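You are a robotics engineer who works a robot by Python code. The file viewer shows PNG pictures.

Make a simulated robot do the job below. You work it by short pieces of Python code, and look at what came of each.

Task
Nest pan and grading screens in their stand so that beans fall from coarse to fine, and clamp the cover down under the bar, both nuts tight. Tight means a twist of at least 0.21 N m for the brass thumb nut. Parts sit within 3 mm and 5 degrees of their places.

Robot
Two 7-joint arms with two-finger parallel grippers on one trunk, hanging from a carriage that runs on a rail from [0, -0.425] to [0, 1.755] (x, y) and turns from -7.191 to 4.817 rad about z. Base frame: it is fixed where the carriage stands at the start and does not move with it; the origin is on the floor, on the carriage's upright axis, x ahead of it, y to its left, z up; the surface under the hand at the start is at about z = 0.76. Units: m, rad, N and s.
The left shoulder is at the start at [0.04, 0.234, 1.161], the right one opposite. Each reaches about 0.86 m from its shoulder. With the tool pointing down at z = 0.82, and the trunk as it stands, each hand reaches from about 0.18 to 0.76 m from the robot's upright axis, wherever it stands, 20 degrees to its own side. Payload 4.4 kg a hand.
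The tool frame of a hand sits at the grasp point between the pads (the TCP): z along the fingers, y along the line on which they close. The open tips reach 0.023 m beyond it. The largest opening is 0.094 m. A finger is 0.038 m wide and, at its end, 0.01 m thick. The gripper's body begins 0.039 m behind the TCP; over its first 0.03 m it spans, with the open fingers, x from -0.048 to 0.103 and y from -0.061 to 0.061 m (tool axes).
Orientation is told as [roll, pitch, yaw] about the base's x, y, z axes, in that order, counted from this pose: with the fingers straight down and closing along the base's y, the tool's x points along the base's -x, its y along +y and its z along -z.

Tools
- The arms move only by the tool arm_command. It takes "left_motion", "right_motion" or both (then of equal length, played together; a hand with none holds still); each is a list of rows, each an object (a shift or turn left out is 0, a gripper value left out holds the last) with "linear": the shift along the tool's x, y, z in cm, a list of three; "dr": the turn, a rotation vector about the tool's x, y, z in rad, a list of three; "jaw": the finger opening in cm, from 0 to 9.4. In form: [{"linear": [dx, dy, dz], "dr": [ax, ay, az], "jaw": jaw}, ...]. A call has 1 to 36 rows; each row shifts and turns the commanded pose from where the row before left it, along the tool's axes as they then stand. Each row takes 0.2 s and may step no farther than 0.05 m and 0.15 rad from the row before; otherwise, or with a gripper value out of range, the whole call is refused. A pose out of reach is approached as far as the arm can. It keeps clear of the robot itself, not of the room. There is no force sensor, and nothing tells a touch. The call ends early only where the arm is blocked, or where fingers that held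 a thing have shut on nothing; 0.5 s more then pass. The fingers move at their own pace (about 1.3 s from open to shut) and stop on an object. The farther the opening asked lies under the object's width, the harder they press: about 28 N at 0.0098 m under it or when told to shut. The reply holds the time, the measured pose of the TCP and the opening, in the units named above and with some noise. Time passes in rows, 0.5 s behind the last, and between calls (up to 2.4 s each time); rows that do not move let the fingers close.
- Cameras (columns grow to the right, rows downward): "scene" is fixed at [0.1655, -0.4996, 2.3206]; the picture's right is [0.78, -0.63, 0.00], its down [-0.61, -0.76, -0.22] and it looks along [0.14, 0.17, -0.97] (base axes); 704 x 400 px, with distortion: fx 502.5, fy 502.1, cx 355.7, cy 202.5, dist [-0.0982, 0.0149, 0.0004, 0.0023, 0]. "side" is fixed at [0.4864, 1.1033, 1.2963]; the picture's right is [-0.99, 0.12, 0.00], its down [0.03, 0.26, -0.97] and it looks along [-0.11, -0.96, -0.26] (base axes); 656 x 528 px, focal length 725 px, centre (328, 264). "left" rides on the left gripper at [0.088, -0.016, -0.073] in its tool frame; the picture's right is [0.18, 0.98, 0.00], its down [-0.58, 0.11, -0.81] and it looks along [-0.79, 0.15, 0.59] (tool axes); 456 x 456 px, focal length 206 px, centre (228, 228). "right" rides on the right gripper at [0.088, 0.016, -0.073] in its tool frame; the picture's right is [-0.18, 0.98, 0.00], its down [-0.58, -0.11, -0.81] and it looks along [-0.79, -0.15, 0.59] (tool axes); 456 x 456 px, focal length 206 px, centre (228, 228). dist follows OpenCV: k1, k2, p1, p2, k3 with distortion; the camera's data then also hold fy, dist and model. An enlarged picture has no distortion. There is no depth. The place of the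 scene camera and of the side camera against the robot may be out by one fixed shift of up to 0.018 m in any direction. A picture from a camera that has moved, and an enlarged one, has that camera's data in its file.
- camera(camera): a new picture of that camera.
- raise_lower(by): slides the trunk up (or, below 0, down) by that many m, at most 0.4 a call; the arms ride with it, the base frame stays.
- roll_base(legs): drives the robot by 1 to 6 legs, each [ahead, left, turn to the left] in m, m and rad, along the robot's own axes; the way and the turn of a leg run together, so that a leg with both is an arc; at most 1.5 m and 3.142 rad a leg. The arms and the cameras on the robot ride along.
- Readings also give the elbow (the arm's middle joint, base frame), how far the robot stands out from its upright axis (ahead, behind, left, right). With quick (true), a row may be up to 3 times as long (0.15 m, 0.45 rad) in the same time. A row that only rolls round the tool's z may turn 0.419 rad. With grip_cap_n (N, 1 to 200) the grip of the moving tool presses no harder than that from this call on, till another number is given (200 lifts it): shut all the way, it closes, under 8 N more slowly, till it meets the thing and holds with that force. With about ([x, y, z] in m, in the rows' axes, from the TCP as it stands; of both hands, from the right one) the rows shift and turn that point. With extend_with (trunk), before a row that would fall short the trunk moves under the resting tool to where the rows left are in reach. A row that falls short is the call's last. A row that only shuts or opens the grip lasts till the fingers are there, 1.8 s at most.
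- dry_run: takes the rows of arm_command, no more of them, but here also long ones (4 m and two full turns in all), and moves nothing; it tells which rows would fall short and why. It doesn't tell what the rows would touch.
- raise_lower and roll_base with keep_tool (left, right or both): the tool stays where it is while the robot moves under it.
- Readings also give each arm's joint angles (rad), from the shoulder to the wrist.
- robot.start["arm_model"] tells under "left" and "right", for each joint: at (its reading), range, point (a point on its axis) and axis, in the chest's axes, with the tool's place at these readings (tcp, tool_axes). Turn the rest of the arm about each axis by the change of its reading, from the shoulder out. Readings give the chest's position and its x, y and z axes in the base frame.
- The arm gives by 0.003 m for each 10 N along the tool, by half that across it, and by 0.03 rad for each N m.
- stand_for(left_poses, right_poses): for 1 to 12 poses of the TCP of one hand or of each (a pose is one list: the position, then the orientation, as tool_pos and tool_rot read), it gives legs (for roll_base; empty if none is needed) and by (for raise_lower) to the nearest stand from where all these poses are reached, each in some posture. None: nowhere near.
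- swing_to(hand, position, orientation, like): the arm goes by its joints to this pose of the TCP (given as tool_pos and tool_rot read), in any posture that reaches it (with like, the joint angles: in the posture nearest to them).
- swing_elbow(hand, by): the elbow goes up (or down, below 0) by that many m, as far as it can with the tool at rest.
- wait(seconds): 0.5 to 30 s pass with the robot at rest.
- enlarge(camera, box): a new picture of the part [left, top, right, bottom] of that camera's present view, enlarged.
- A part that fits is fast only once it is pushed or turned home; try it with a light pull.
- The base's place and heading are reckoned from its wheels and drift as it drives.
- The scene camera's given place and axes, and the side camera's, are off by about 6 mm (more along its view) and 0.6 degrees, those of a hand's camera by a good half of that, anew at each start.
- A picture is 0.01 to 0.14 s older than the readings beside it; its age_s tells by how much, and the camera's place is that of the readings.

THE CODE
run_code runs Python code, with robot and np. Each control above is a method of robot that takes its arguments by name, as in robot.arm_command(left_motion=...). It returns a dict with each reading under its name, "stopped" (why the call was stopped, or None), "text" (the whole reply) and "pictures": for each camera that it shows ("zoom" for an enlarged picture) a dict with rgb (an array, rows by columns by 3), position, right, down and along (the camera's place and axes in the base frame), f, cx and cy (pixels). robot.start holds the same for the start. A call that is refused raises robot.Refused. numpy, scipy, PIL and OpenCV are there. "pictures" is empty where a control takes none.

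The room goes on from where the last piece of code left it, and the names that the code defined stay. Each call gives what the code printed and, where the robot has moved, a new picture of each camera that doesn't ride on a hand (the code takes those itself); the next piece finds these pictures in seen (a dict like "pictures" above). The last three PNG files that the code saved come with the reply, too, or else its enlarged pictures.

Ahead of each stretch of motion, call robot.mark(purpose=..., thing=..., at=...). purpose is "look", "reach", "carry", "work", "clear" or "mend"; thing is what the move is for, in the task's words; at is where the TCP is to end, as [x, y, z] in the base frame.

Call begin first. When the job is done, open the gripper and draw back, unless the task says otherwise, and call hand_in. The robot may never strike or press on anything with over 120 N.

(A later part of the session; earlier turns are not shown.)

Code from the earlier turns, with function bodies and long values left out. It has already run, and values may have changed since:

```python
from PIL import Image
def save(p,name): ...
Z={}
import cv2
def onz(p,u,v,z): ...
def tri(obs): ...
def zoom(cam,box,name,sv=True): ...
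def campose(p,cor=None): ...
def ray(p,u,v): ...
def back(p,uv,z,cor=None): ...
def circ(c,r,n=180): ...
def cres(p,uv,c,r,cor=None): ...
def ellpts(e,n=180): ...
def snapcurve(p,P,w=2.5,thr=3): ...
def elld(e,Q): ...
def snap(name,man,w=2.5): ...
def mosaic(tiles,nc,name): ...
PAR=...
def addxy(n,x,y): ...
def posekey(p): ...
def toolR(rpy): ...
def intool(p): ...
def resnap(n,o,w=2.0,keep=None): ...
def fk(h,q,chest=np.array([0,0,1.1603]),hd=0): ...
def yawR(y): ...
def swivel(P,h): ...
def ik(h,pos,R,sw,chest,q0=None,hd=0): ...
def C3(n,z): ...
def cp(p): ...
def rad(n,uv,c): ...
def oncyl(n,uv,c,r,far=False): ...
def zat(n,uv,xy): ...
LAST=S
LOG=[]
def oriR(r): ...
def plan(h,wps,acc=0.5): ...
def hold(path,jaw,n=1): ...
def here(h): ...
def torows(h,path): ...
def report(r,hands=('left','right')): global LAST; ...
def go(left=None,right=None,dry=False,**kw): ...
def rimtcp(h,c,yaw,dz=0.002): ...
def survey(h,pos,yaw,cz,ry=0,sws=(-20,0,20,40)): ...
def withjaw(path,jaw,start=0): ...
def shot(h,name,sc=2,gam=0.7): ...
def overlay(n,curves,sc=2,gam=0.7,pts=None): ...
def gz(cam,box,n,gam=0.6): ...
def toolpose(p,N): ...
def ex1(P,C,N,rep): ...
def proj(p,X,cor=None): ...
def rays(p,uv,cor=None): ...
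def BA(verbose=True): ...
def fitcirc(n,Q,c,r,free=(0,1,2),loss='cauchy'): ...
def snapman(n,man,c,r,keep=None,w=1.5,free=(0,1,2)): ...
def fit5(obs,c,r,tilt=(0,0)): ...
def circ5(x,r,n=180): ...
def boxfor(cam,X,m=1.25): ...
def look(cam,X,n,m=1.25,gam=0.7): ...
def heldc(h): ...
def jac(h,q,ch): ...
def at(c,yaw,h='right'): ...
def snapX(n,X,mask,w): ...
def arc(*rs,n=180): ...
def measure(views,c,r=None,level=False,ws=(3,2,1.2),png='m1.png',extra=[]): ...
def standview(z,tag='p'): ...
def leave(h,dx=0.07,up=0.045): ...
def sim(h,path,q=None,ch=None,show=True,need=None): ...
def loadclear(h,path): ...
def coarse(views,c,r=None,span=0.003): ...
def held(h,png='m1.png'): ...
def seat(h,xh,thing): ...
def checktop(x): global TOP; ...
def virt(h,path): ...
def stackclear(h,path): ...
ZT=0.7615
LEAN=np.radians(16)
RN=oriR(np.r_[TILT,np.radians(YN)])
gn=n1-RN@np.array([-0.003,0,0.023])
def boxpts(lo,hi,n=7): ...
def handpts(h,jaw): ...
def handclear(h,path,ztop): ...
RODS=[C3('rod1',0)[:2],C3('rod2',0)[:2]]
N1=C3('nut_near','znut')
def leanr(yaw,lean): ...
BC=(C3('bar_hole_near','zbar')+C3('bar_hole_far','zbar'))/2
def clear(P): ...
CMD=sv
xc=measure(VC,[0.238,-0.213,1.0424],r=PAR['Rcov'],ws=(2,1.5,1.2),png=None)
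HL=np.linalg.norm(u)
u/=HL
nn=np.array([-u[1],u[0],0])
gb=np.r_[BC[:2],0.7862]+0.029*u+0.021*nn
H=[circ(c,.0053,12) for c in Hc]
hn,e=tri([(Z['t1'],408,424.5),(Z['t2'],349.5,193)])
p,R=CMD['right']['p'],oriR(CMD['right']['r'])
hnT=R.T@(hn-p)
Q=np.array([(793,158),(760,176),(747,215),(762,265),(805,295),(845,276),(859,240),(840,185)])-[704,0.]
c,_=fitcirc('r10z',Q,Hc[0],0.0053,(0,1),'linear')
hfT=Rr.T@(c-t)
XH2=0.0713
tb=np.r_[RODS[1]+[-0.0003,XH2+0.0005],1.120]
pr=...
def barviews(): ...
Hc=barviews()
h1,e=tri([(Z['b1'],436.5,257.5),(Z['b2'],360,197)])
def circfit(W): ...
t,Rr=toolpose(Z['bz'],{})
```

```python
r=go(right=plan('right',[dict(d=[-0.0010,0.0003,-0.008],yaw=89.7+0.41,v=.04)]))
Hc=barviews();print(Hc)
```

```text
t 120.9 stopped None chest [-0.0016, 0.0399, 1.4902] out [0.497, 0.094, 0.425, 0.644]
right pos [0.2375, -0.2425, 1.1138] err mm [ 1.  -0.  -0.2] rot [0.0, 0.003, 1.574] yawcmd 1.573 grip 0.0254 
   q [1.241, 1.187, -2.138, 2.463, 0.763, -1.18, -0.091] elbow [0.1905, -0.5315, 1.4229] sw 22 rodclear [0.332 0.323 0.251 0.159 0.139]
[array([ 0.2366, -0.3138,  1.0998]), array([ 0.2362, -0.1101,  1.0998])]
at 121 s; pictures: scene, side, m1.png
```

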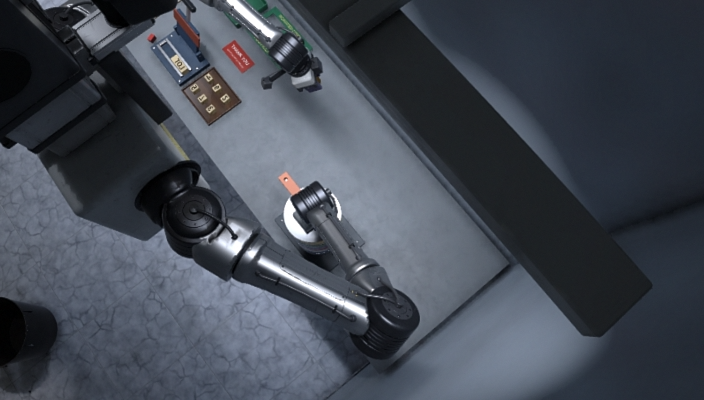

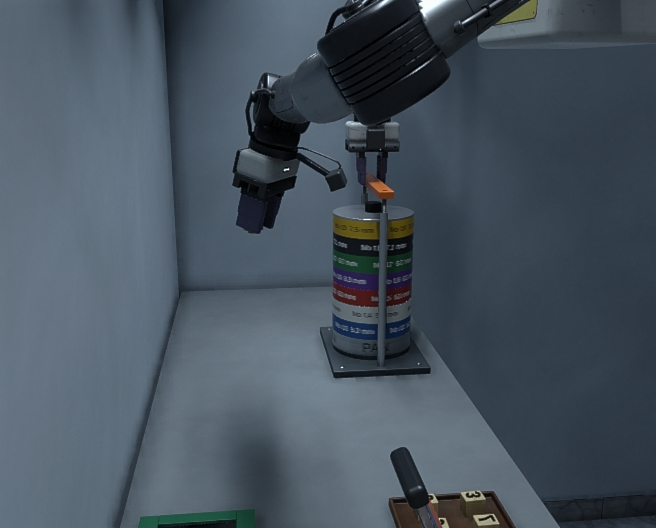

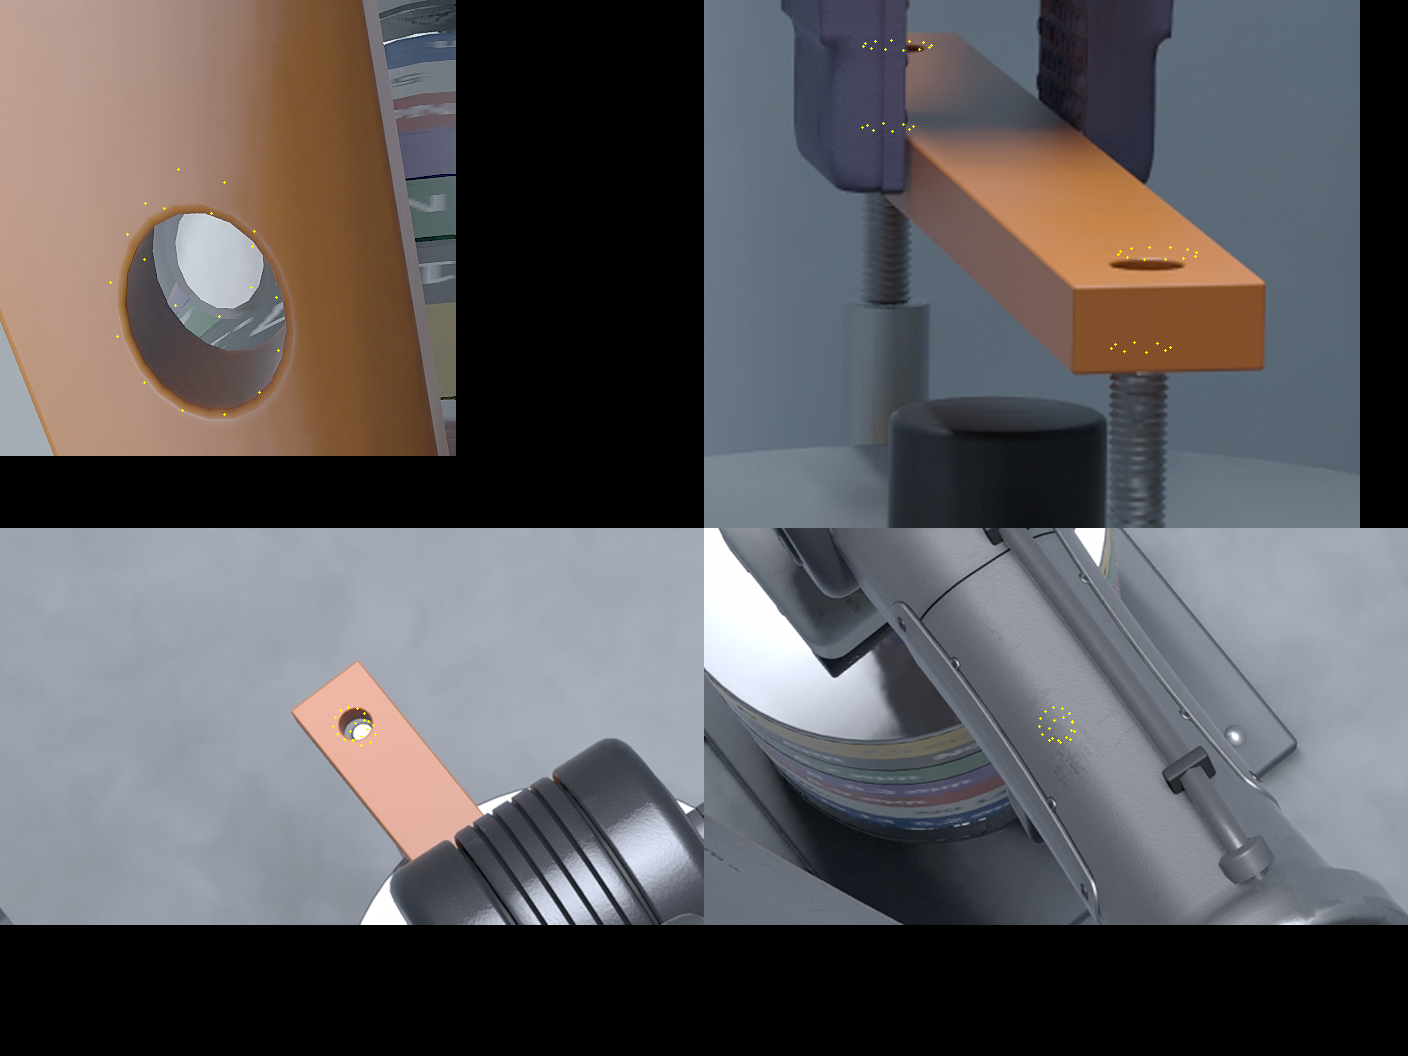

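```python
h1,e=tri([(Z['b1'],443.5,264),(Z['b2'],356,196)]);e1=h1[:2]-[0.2382,-0.1107];print('hole1',h1,e1)
t,Rr=toolpose(Z['bz'],{})
b=circfit(back(Z['bz'],[(153,240),(160,285),(183,325),(235,351),(275,340)],t[2]-0.0242))
s=circfit(back(Z['bz'],[(183,216),(176,245),(187,282),(213,307),(243,304),(263,265),(255,236)],t[2]-0.027));e2=b[0]-s[0];print(b,s,e2)
assert max(abs(e1).max(),abs(e2).max())<0.0013
dyaw=(e1[0]-e2[0])/HL;d=-np.r_[e2[0]+(e1[0]-e2[0])*XH2/HL,(e1[1]+e2[1])/2,0]*0.7;print(d,dyaw)
y0=np.degrees(CMD['right']['r'][2]+0.7*dyaw)
r=go(right=plan('right',[dict(d=d+[0,0,-0.001],yaw=y0,v=.01,b=.0005),dict(d=[0,0,-0.007],v=.02)]))
Hc=barviews()
```

```text
hole1 [ 0.2374 -0.1106  1.0983] [-0.0008  0.0001]
(array([ 0.2355, -0.314 ]), np.float64(0.005048468854736479)) (array([ 0.2366, -0.3139]), np.float64(0.002945942582450474)) [-0.0011 -0.0002]
[ 0.0007  0.     -0.    ] 0.0014697879658254896
t 121.8 stopped None chest [-0.0016, 0.0399, 1.4902] out [0.497, 0.094, 0.425, 0.643]
right pos [0.2364, -0.2431, 1.1069] err mm [-0.7 -0.7  0.9] rot [0.0, 0.003, 1.574] yawcmd 1.574 grip 0.0254 
   q [1.223, 1.176, -2.14, 2.443, 0.747, -1.168, -0.087] elbow [0.192, -0.5311, 1.4175] sw 22 rodclear [0.329 0.318 0.246 0.151 0.131]
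at 122 s; pictures: scene, side, m1.png
```

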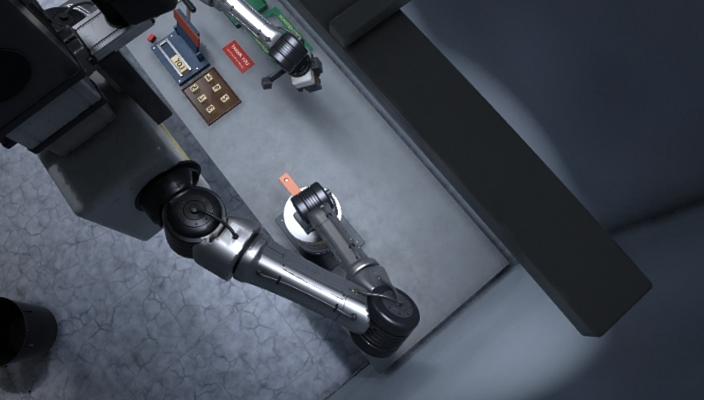

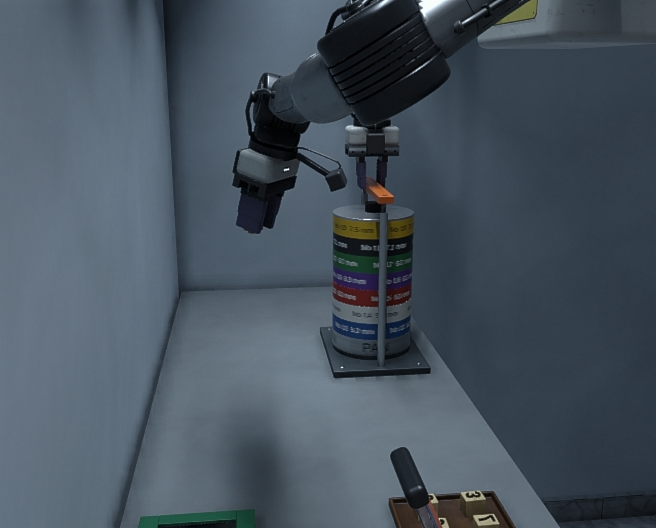

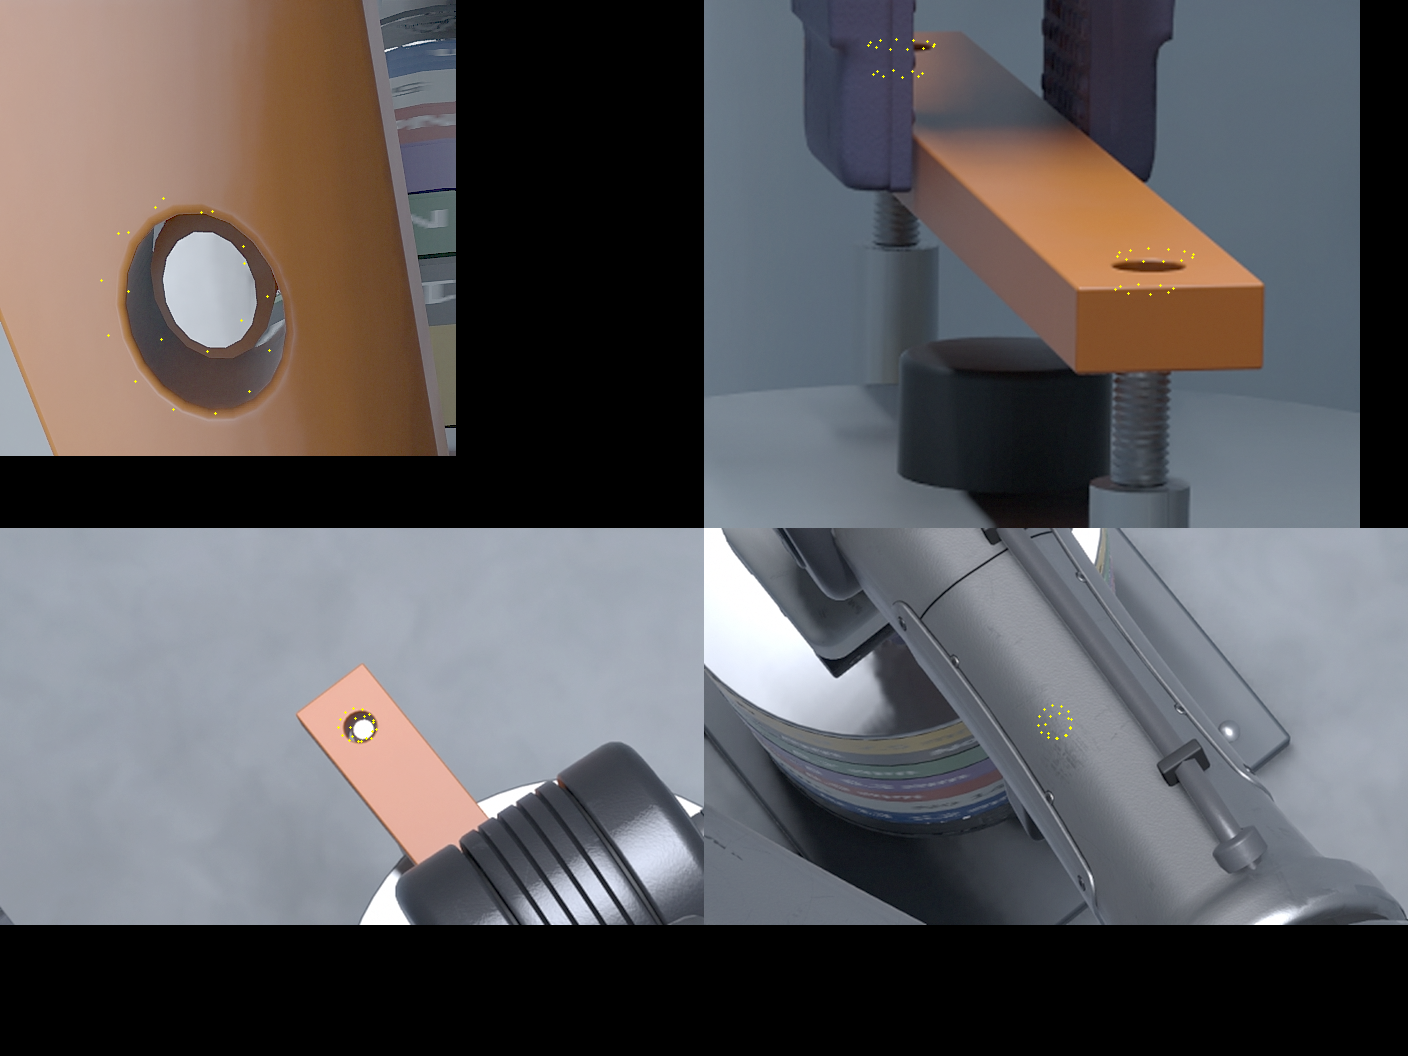

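```python
r=go(right=plan('right',[dict(d=[0.0002,0,-0.0215],v=.04)]))
Hc=barviews()
look('side',np.r_[circ([.238,-.31,1.09],.03),circ([.238,-.11,1.04],.03)],'t1',1.1,.5);Image.fromarray(overlay('t1',[],2,.5)).save('m2.png')
```

```text
t 122.9 stopped None chest [-0.0015, 0.0395, 1.4904] out [0.497, 0.094, 0.424, 0.64]
right pos [0.2376, -0.2441, 1.0866] err mm [ 0.3 -1.7  2.1] rot [0.002, -0.001, 1.575] yawcmd 1.574 grip 0.0254 
   q [1.182, 1.152, -2.143, 2.395, 0.712, -1.133, -0.079] elbow [0.1979, -0.5262, 1.4098] sw 24 rodclear [0.321 0.308 0.233 0.133 0.113]
at 123 s; pictures: scene, side, m1.png, m2.png
```

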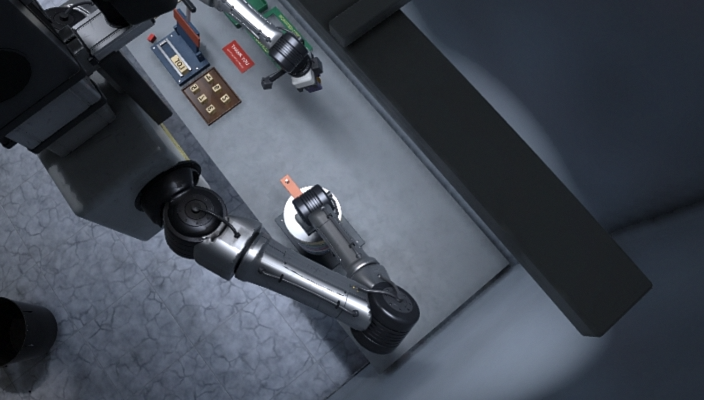

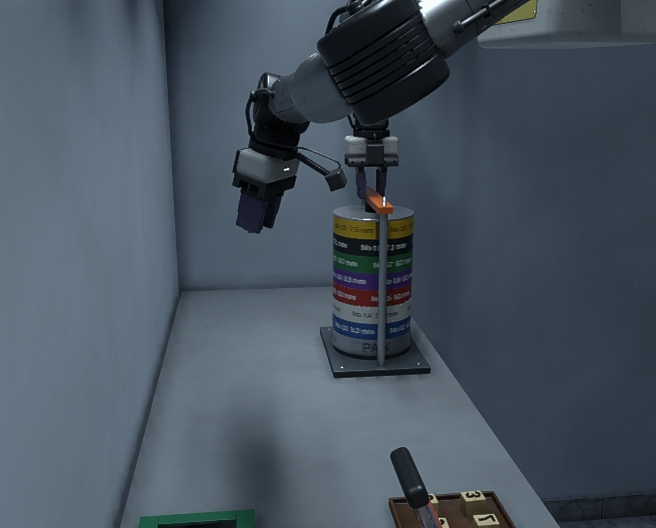

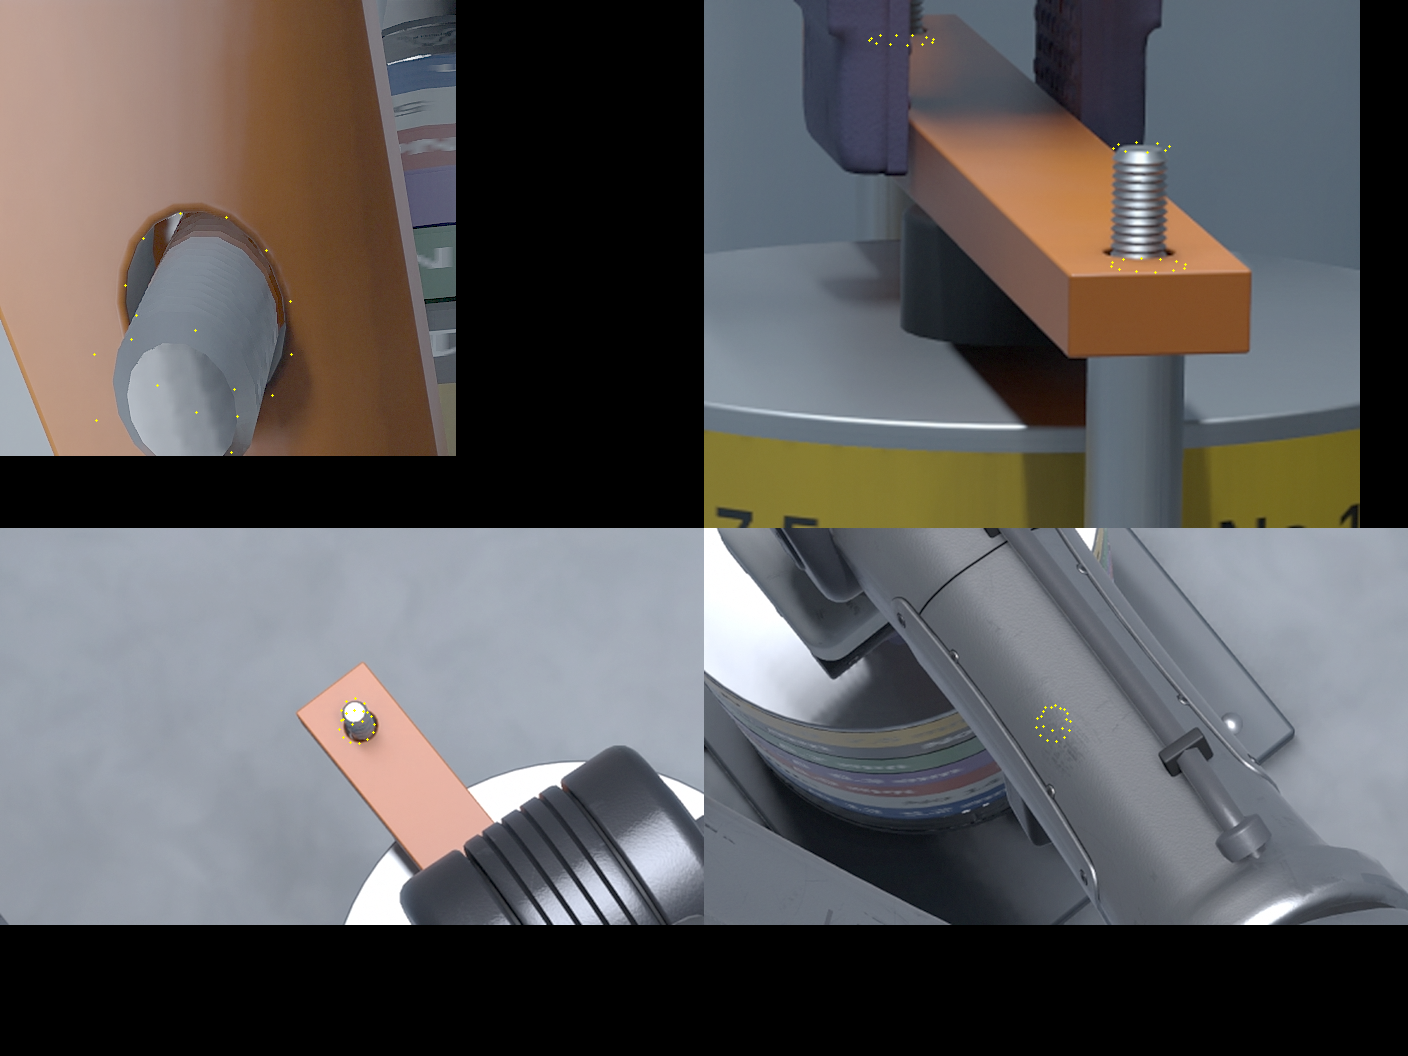

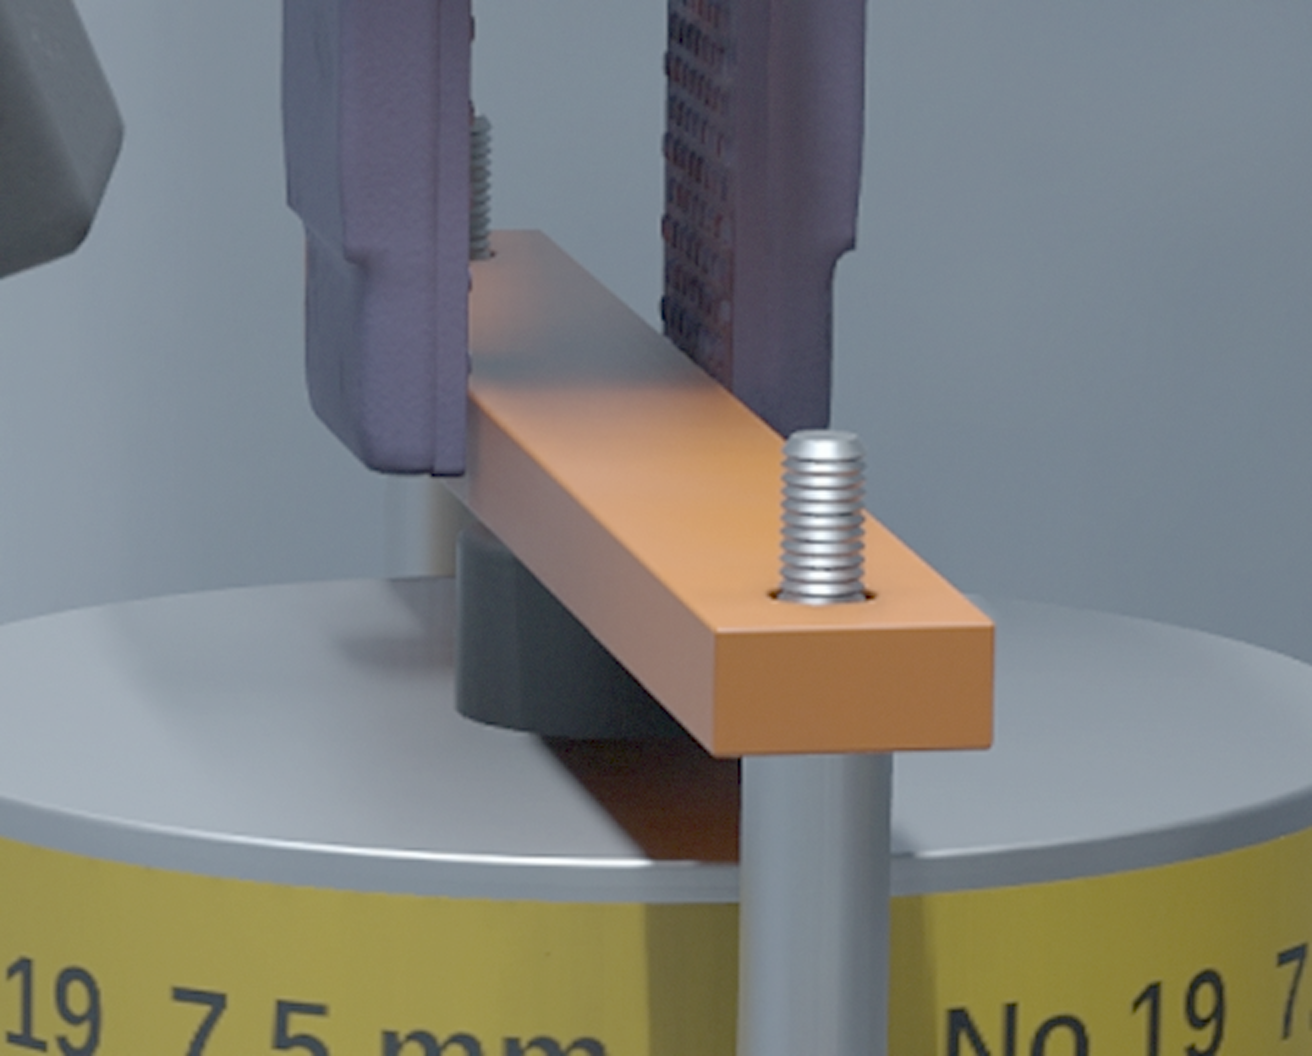

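```python
t6,R6=toolpose(Z['l6z'],{});NT={'left':RN.T@(N1-gn)};print(NT,R6.T@(N1-t6))
p,R=CMD['left']['p'],oriR(CMD['left']['r']);nt=p+R@NT['left']
def nutcurves(nt): return [circ(nt,.015,24),circ(nt,.004,8),circ(nt-[0,0,.014],.015,24),circ(nt-[0,0,.018],.008,16)]
look('left',circ(nt,.03),'t1');look('side',circ(nt,.04),'t2')
W=back(Z['s_red'],[(38,131),(45,117),(58,110),(72,111),(84,120),(89,134),(88,146),(79,158),(65,162),(52,160),(41,149)],PAR['znut']);print(np.degrees(np.arctan2(*(W-C3('nut_far','znut'))[:,1::-1].T))%30)
N2=C3('nut_far','znut')
mosaic([overlay('t1',nutcurves(nt),1,.5),overlay('l6z',[],1,.5),overlay('t2',nutcurves(nt),1,.5),cv2.resize(Z['s_red']['rgb'][96:176,23:103],None,fx=6,fy=6,interpolation=cv2.INTER_CUBIC)],2,'m1.png')
for r_,c_ in LOG[-12:]:print((1000*(np.array(r_['left_tool_pos'])-c_['left'][0])).round(1),r_['left_tool_rot'])
```

```text
{'left': array([-0.0057, -0.    ,  0.0136])} [-0.0044  0.0002  0.0131]
[ 8.777   4.5977  2.7335  2.2066 29.2183 26.356   0.2374 27.9641 25.6711
 25.7378 20.199 ]
[-0.7 -1.2 -1.2] [-0.002, -0.283, -0.529]
[-0.7 -1.1 -0.6] [-0.002, -0.283, -0.529]
[-0.3 -1.2  0. ] [-0.002, -0.283, -0.529]
[ 0.  -1.   0.5] [-0.002, -0.283, -0.529]
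[ 0.1 -1.5  1.4] [-0.002, -0.283, -0.529]
[ 0.1 -1.4  1.4] [-0.002, -0.283, -0.529]
[ 0.1 -1.3  1.4] [-0.002, -0.283, -0.529]
[ 0.1 -1.3  1.4] [-0.002, -0.283, -0.529]
[ 0.  -1.3  1.2] [-0.002, -0.283, -0.529]
[ 0.1 -1.4  1.4] [-0.002, -0.283, -0.529]
[ 0.1 -1.3  1.4] [-0.002, -0.283, -0.529]
[ 0.2 -2.   1.5] [-0.002, -0.283, -0.529]
at 123 s; pictures: m1.png
```

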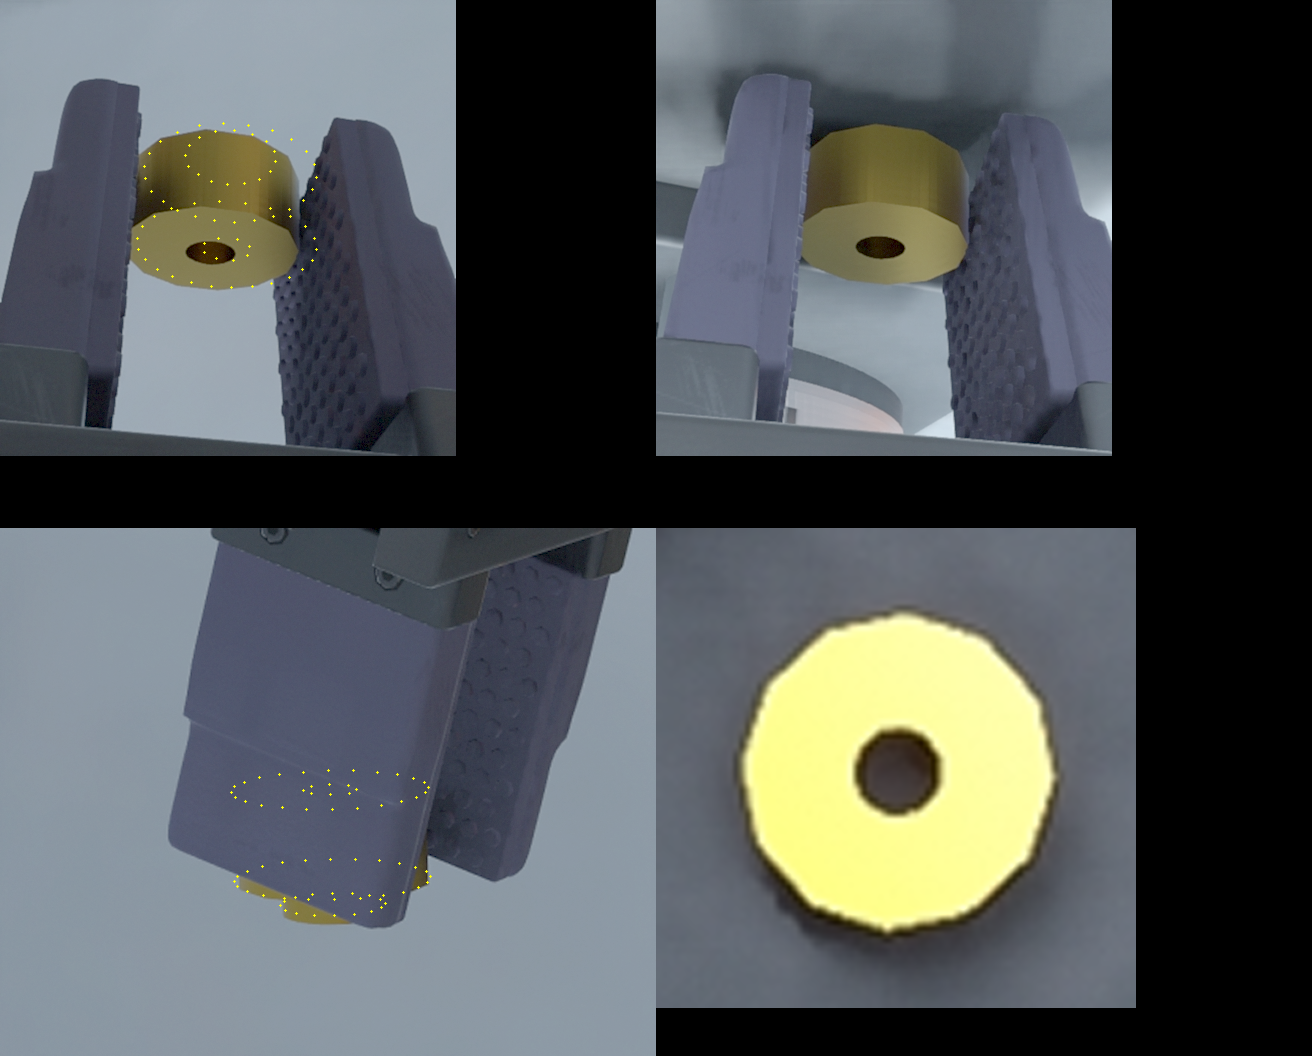

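```python
NT['left']=np.array([-0.005,0.0001,0.0134]);CMD['left']['p']+=np.array([0,-0.0008,-0.0005])
LN={'left':LEAN,'right':0.0}
def nutpose(h,nb,yaw):
    r=leanr(yaw,LN[h]);return np.array(nb)+[0,0,.018]-oriR(r)@NT[h],r
MORE=[]
Y2=124.7;g2=np.r_[N2[:2],ZT+0.004+0.023]
robot.mark(purpose='clear',thing='bar',at=[float(v) for v in CMD['right']['p']])
go(right=hold([here('right')],4.4)[1:])
p=CMD['right']['p']
pr=plan('right',[dict(p=p+[0,0,.04],b=.012,v=.1),dict(p=[0.20,-0.36,p[2]+.042],b=0.04,v=.16),dict(p=[0.145,-0.40,1.07],b=0.04,v=.16),dict(p=g2+[-.004,-.008,.13],yaw=Y2,b=0.05),dict(p=g2+[0,0,.04],v=.13)])
sim('right',pr+[(g2,pr[-1][1],4.4)],need=0.02);handclear('right',pr+[(g2,pr[-1][1],4.4)],1.06)
Y1=30;tp,tr=nutpose('left',np.r_[RODS[0],1.098],Y1)
pl=plan('left',[dict(p=tp+[0.02,0.015,.025],yaw=Y1,tilt=tr[:2],v=.16,b=.025),dict(p=tp,v=.07)])
pl=[here('left')]*2+pl
sim('left',pl);handclear('left',pl,1.06)
n=max(len(pl),len(pr));print('hands apart',min(np.linalg.norm((handpts('left',3)@oriR(pl[min(i,len(pl)-1)][1]).T+pl[min(i,len(pl)-1)][0])[::7,None]-(handpts('right',3)@oriR(pr[min(i,len(pr)-1)][1]).T+pr[min(i,len(pr)-1)][0])[None,::7],axis=2).min() for i in range(n)))
go(left=pl,right=pr,dry=True)
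q=np.array(LAST['right_joint angles'])
for s_ in pr:q=sim('right',[s_],q,show=False);print(q.round(2),fk('right',q,np.array(LAST['chest position']))[2][3].round(3))
```

```text
t 123.7 stopped None chest [-0.0015, 0.0399, 1.4901] out [0.497, 0.094, 0.425, 0.64]
right pos [0.2371, -0.2442, 1.0852] err mm [-0.2 -1.8  0.7] rot [0.004, -0.001, 1.577] yawcmd 1.574 grip 0.0445 
   q [1.178, 1.15, -2.145, 2.391, 0.709, -1.129, -0.079] elbow [0.1963, -0.5245, 1.4088] sw 24 rodclear [0.32  0.306 0.232 0.131 0.111]
SIM right n 20 end sw 80 elbow [ 0.179 -0.459  1.264] minclear [0.181 0.156 0.104 0.048 0.028] min elbow y -0.570 q [ 0.63  0.85 -2.27  1.38  0.18 -0.38 -0.33] lim [1.67 0.89 0.16 0.03 2.04 0.82 2.4 ]
hand to rods/stack mm [[50, 51, 42, 18, 9, 8, 24, 47, 55, 53, 47, 42, 39, 38, 35, 32, 30, 28, 27, 27], [11, 30, 42, 42, 43, 42, 55, 75, 72, 79, 71, 63, 55, 48, 42, 38, 36, 33, 32, 32]]
SIM left n 20 end sw -46 elbow [0.265 0.172 1.208] minclear [0.252 0.227 0.163 0.134 0.142] min elbow y 0.172 q [ 0.68 -0.19 -1.6   1.8   0.51 -2.07  2.3 ] lim [ 1.83  0.21  0.97  0.58  2.05 -0.09  0.7 ]
hand to rods/stack mm [[213, 213, 208, 193, 176, 153, 132, 113, 96, 83, 75, 72, 74, 62, 49, 38, 31, 22, 16, 12], [218, 218, 212, 194, 174, 154, 136, 119, 103, 90, 93, 96, 82, 68, 56, 60, 63, 56, 46, 40]]
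hands apart 0.1716101994375938
DRY 20 every row is in reach
[ 1.2   1.16 -2.14  2.41  0.73 -1.15 -0.08] [ 0.194 -0.527  1.411]
[ 1.24  1.19 -2.13  2.46  0.77 -1.18 -0.09] [ 0.189 -0.532  1.42 ]
[ 1.26  1.24 -2.13  2.49  0.79 -1.18 -0.14] [ 0.173 -0.54   1.43 ]
[ 1.28  1.34 -2.15  2.48  0.79 -1.15 -0.23] [ 0.139 -0.553  1.442]
[ 1.29  1.46 -2.17  2.47  0.8  -1.1  -0.35] [ 0.099 -0.564  1.454]
[ 1.29  1.57 -2.18  2.45  0.82 -1.06 -0.48] [ 0.06  -0.569  1.466]
[ 1.27  1.65 -2.19  2.41  0.81 -0.99 -0.58] [ 0.031 -0.57   1.473]
[ 1.24  1.68 -2.24  2.37  0.75 -0.91 -0.6 ] [ 0.018 -0.569  1.477]
[ 1.2   1.67 -2.3   2.31  0.67 -0.82 -0.59] [ 0.018 -0.569  1.476]
[ 1.17  1.61 -2.35  2.25  0.58 -0.75 -0.56] [ 0.038 -0.57   1.466]
[ 1.13  1.51 -2.38  2.19  0.5  -0.71 -0.54] [ 0.068 -0.567  1.451]
[ 1.09  1.42 -2.4   2.12  0.43 -0.67 -0.51] [ 0.097 -0.561  1.433]
[ 1.04  1.33 -2.41  2.05  0.36 -0.64 -0.5 ] [ 0.122 -0.553  1.414]
[ 0.99  1.24 -2.41  1.97  0.3  -0.61 -0.5 ] [ 0.143 -0.542  1.393]
[ 0.93  1.16 -2.4   1.88  0.26 -0.58 -0.48] [ 0.161 -0.529  1.37 ]
[ 0.86  1.08 -2.37  1.78  0.22 -0.54 -0.45] [ 0.172 -0.515  1.345]
[ 0.8   1.02 -2.34  1.69  0.2  -0.51 -0.41] [ 0.177 -0.501  1.323]
[ 0.74  0.96 -2.31  1.6   0.19 -0.47 -0.38] [ 0.18  -0.488  1.304]
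[ 0.72  0.94 -2.3   1.56  0.19 -0.46 -0.37] [ 0.181 -0.483  1.296]
at 124 s; pictures: scene, side
```

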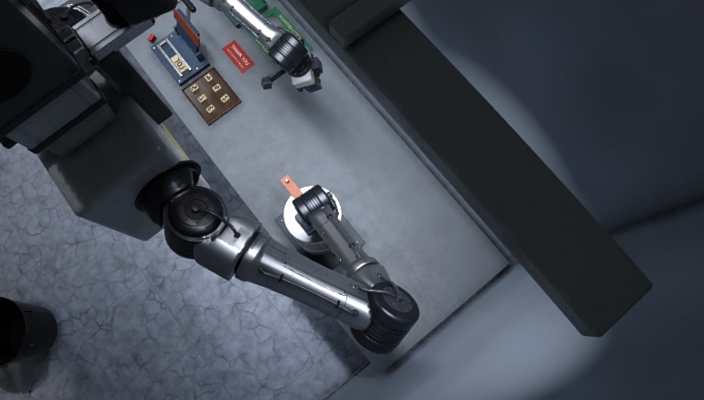

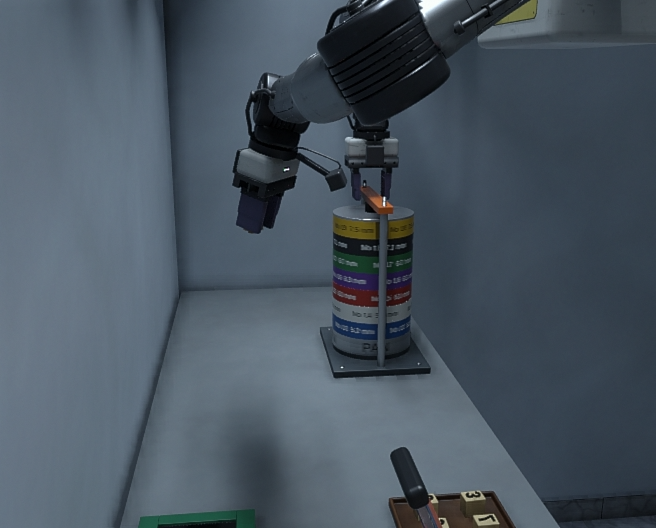

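```python
robot.mark(purpose='carry',thing='thumb nut (left hand); the right hand reaches for the other nut',at=[float(v) for v in tp])
r=go(left=pl,right=pr)
def nutb(h): return CMD[h]['p']+oriR(CMD[h]['r'])@NT[h]-[0,0,.018]
def nutviews(h,k,png='m1.png',ov=True):
    nb=nutb(h);cv=(nutcurves(nb+[0,0,.018])[2:]+[circ(np.r_[RODS[k],1.087],.004,8)]) if ov else []
    X=np.r_[circ(np.r_[RODS[k],1.06],.035),circ(np.r_[RODS[k],1.115],.035)]
    look('side',X,'ns',1.0);gz(h,[168,130,288,250],'nh');look('scene',circ(nb,.06),'nc');shot(h,'nf')
    mosaic([overlay('ns',cv,1,.5),overlay('nh',cv,1,.5),overlay('nc',cv,1),overlay('nf',[circ(xc[:3],PAR['Rcov'],60)],1,.5)],2,png);print('nut bottom',nb)
nutviews('left',0)
shot('right','r11');look('right',circ(N2,.03),'r11z');mosaic([overlay('r11',nutcurves(N2)[:2],1,.5),overlay('r11z',nutcurves(N2)[:2],1,.5)],2,'m2.png');print(toolpose(Z['r11'],{})[0]-CMD['right']['p'])
```

```text
t 128.2 stopped None chest [-0.0016, 0.0399, 1.4904] out [0.414, 0.094, 0.303, 0.611]
left pos [0.2298, -0.1143, 1.1269] err mm [-1.   0.8 -0.6] rot [0.005, -0.278, 0.514] yawcmd 0.524 grip 0.0284 
   q [0.969, -0.232, -1.815, 1.799, 0.841, -1.866, 2.581] elbow [0.3302, 0.1561, 1.2818] sw -23 rodclear [0.289 0.264 0.199 0.152 0.141]
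right pos [0.1593, -0.369, 0.8291] err mm [-0.1 -0.5  0.6] rot [-0.005, 0.003, 2.18] yawcmd 2.176 grip 0.0445 
   q [0.602, 0.988, -2.119, 1.559, 0.267, -0.478, -0.553] elbow [0.1561, -0.4909, 1.2935] sw 71 rodclear [0.23  0.205 0.144 0.051 0.031]
nut bottom [ 0.2381 -0.1107  1.098 ]
[-0.0009 -0.0009  0.0007]
at 128 s; pictures: scene, side, m1.png, m2.png
```

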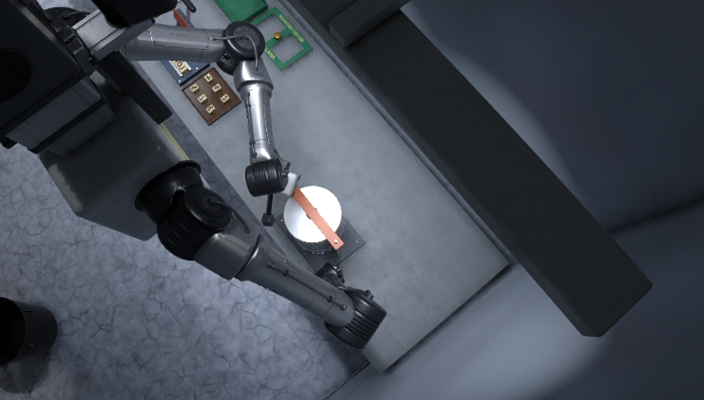

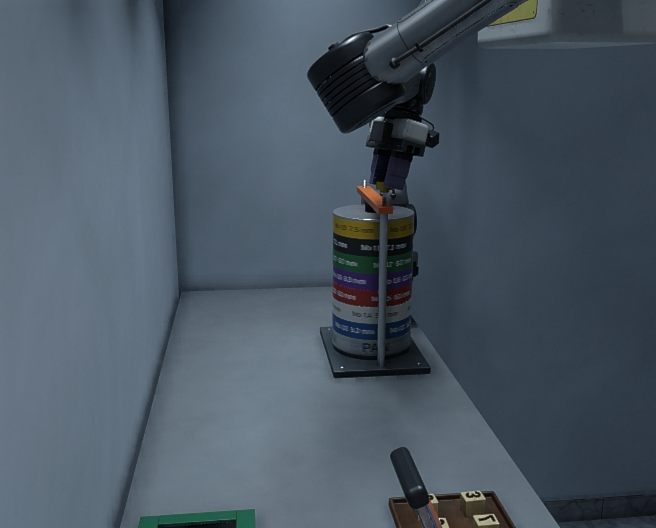

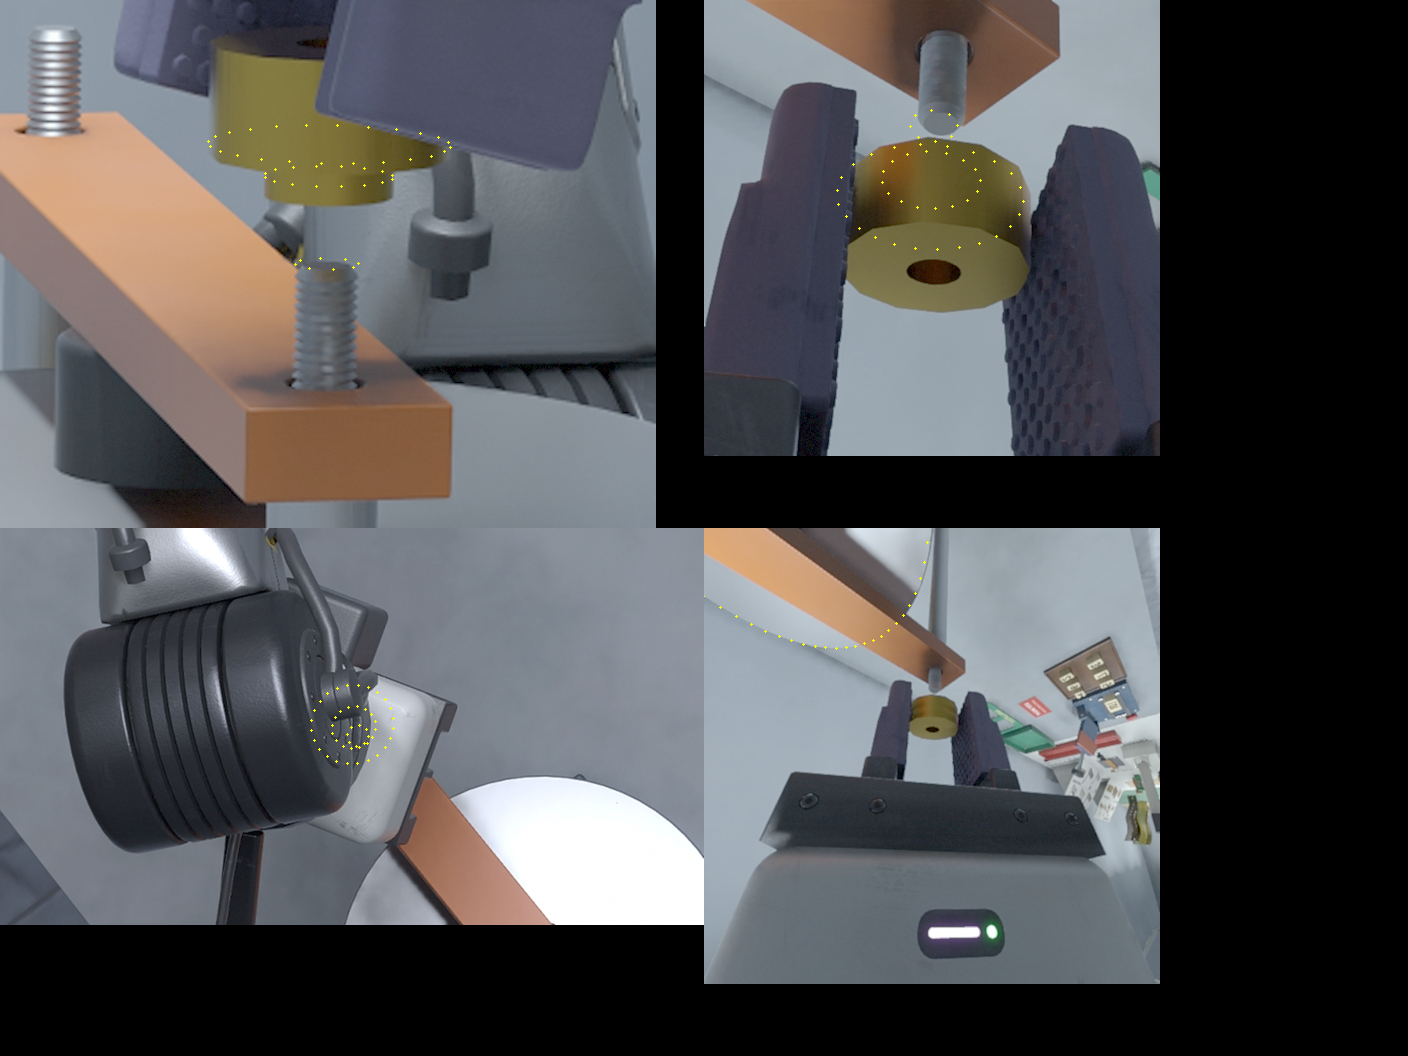

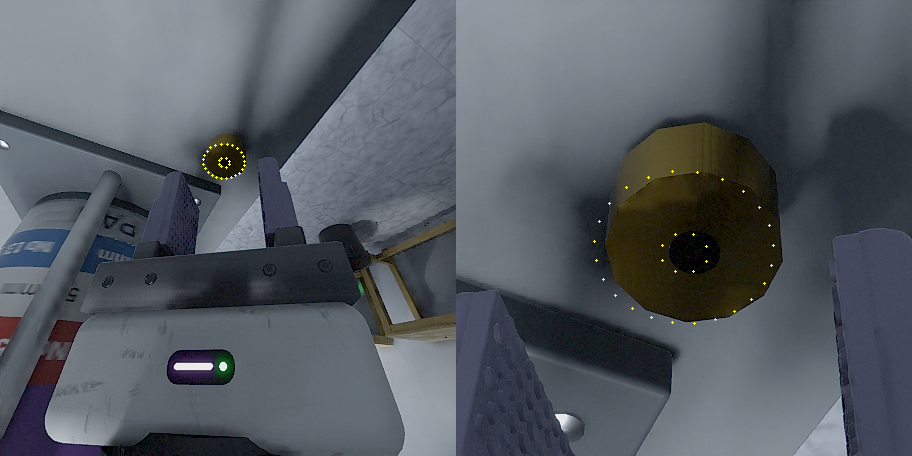

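```python
def ony(n,uv,y): o,d=rays(Z[n],uv);return o+d*((y-o[1])/d[:,1])[:,None]
a=ony('ns',[[329.5,196.5],[327,264.5],[328,43]],RODS[0][1]);print(a)
b=back(Z['nh'],[229.5,271.5],a[2,2])[0];c=back(Z['nh'],[237,125.5],a[1,2])[0];print(b,c,b-c)
vs=np.array([(606,244),(617,209),(648,181),(690,172),(735,179),(768,204),(783,241),(775,281),(746,312),(701,321),(655,313),(618,282)])-[456,0.]
W=back(Z['r11z'],vs,PAR['znut']);cN=W.mean(0);print(cN,back(Z['r11z'],[694.5-456,252.5],PAR['znut']),N2,np.degrees(np.arctan2(*(W-cN)[:,1::-1].T))%30)
```

```text
[[ 0.238  -0.1107  1.0955]
 [ 0.2381 -0.1107  1.087 ]
 [ 0.2386 -0.1107  1.1146]]
[ 0.2371 -0.1102  1.1146] [ 0.2372 -0.11    1.087 ] [-0.     -0.0002  0.0277]
[ 0.1582 -0.3702  0.7792] [[ 0.1579 -0.3693  0.7792]] [ 0.1594 -0.3685  0.7792] [21.2997 23.7147 24.6975 26.9608 27.6601 29.4833 29.5771 28.0864 27.7014
 27.415  26.0516 21.594 ]
at 128 s; pictures: none, as the robot has not moved
```

```python
g2=np.array([0.1591,-0.3688,0.7880])
robot.mark(purpose='reach',thing='second thumb nut',at=[float(v) for v in g2])
r=go(right=hold(plan('right',[dict(p=g2,yaw=128,v=.07)]),0))
look('right',circ(N2,.03),'r12z');Image.fromarray(overlay('r12z',nutcurves(N2)[:2],2,.4)).save('m2.png')
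robot.mark(purpose='carry',thing='first thumb nut',at=[float(v) for v in CMD['left']['p']-[0,0,.012]])
r=go(left=plan('left',[dict(d=[0,0.0002,-0.0118],v=.018)]))
nutviews('left',0,ov=False)
```

```text
t 130.4 stopped None chest [-0.0015, 0.0399, 1.4904] out [0.414, 0.094, 0.303, 0.586]
right pos [0.1599, -0.3702, 0.7898] err mm [ 0.8 -1.4  1.8] rot [-0.002, 0.001, 2.239] yawcmd 2.234 grip 0.0284 
   q [0.546, 0.887, -2.117, 1.379, 0.255, -0.393, -0.569] elbow [0.1592, -0.4678, 1.2632] sw 74 rodclear [0.191 0.166 0.115 0.051 0.031]
t 131.7 stopped None chest [-0.0015, 0.0399, 1.4904] out [0.411, 0.094, 0.303, 0.586]
left pos [0.2295, -0.1133, 1.1151] err mm [-1.3  1.6 -0.6] rot [0.003, -0.278, 0.514] yawcmd 0.524 grip 0.0284 
   q [0.955, -0.229, -1.833, 1.78, 0.822, -1.843, 2.573] elbow [0.3265, 0.16, 1.2779] sw -23 rodclear [0.286 0.261 0.195 0.142 0.13 ]
nut bottom [ 0.2381 -0.1105  1.0862]
at 132 s; pictures: scene, side, m2.png, m1.png
```

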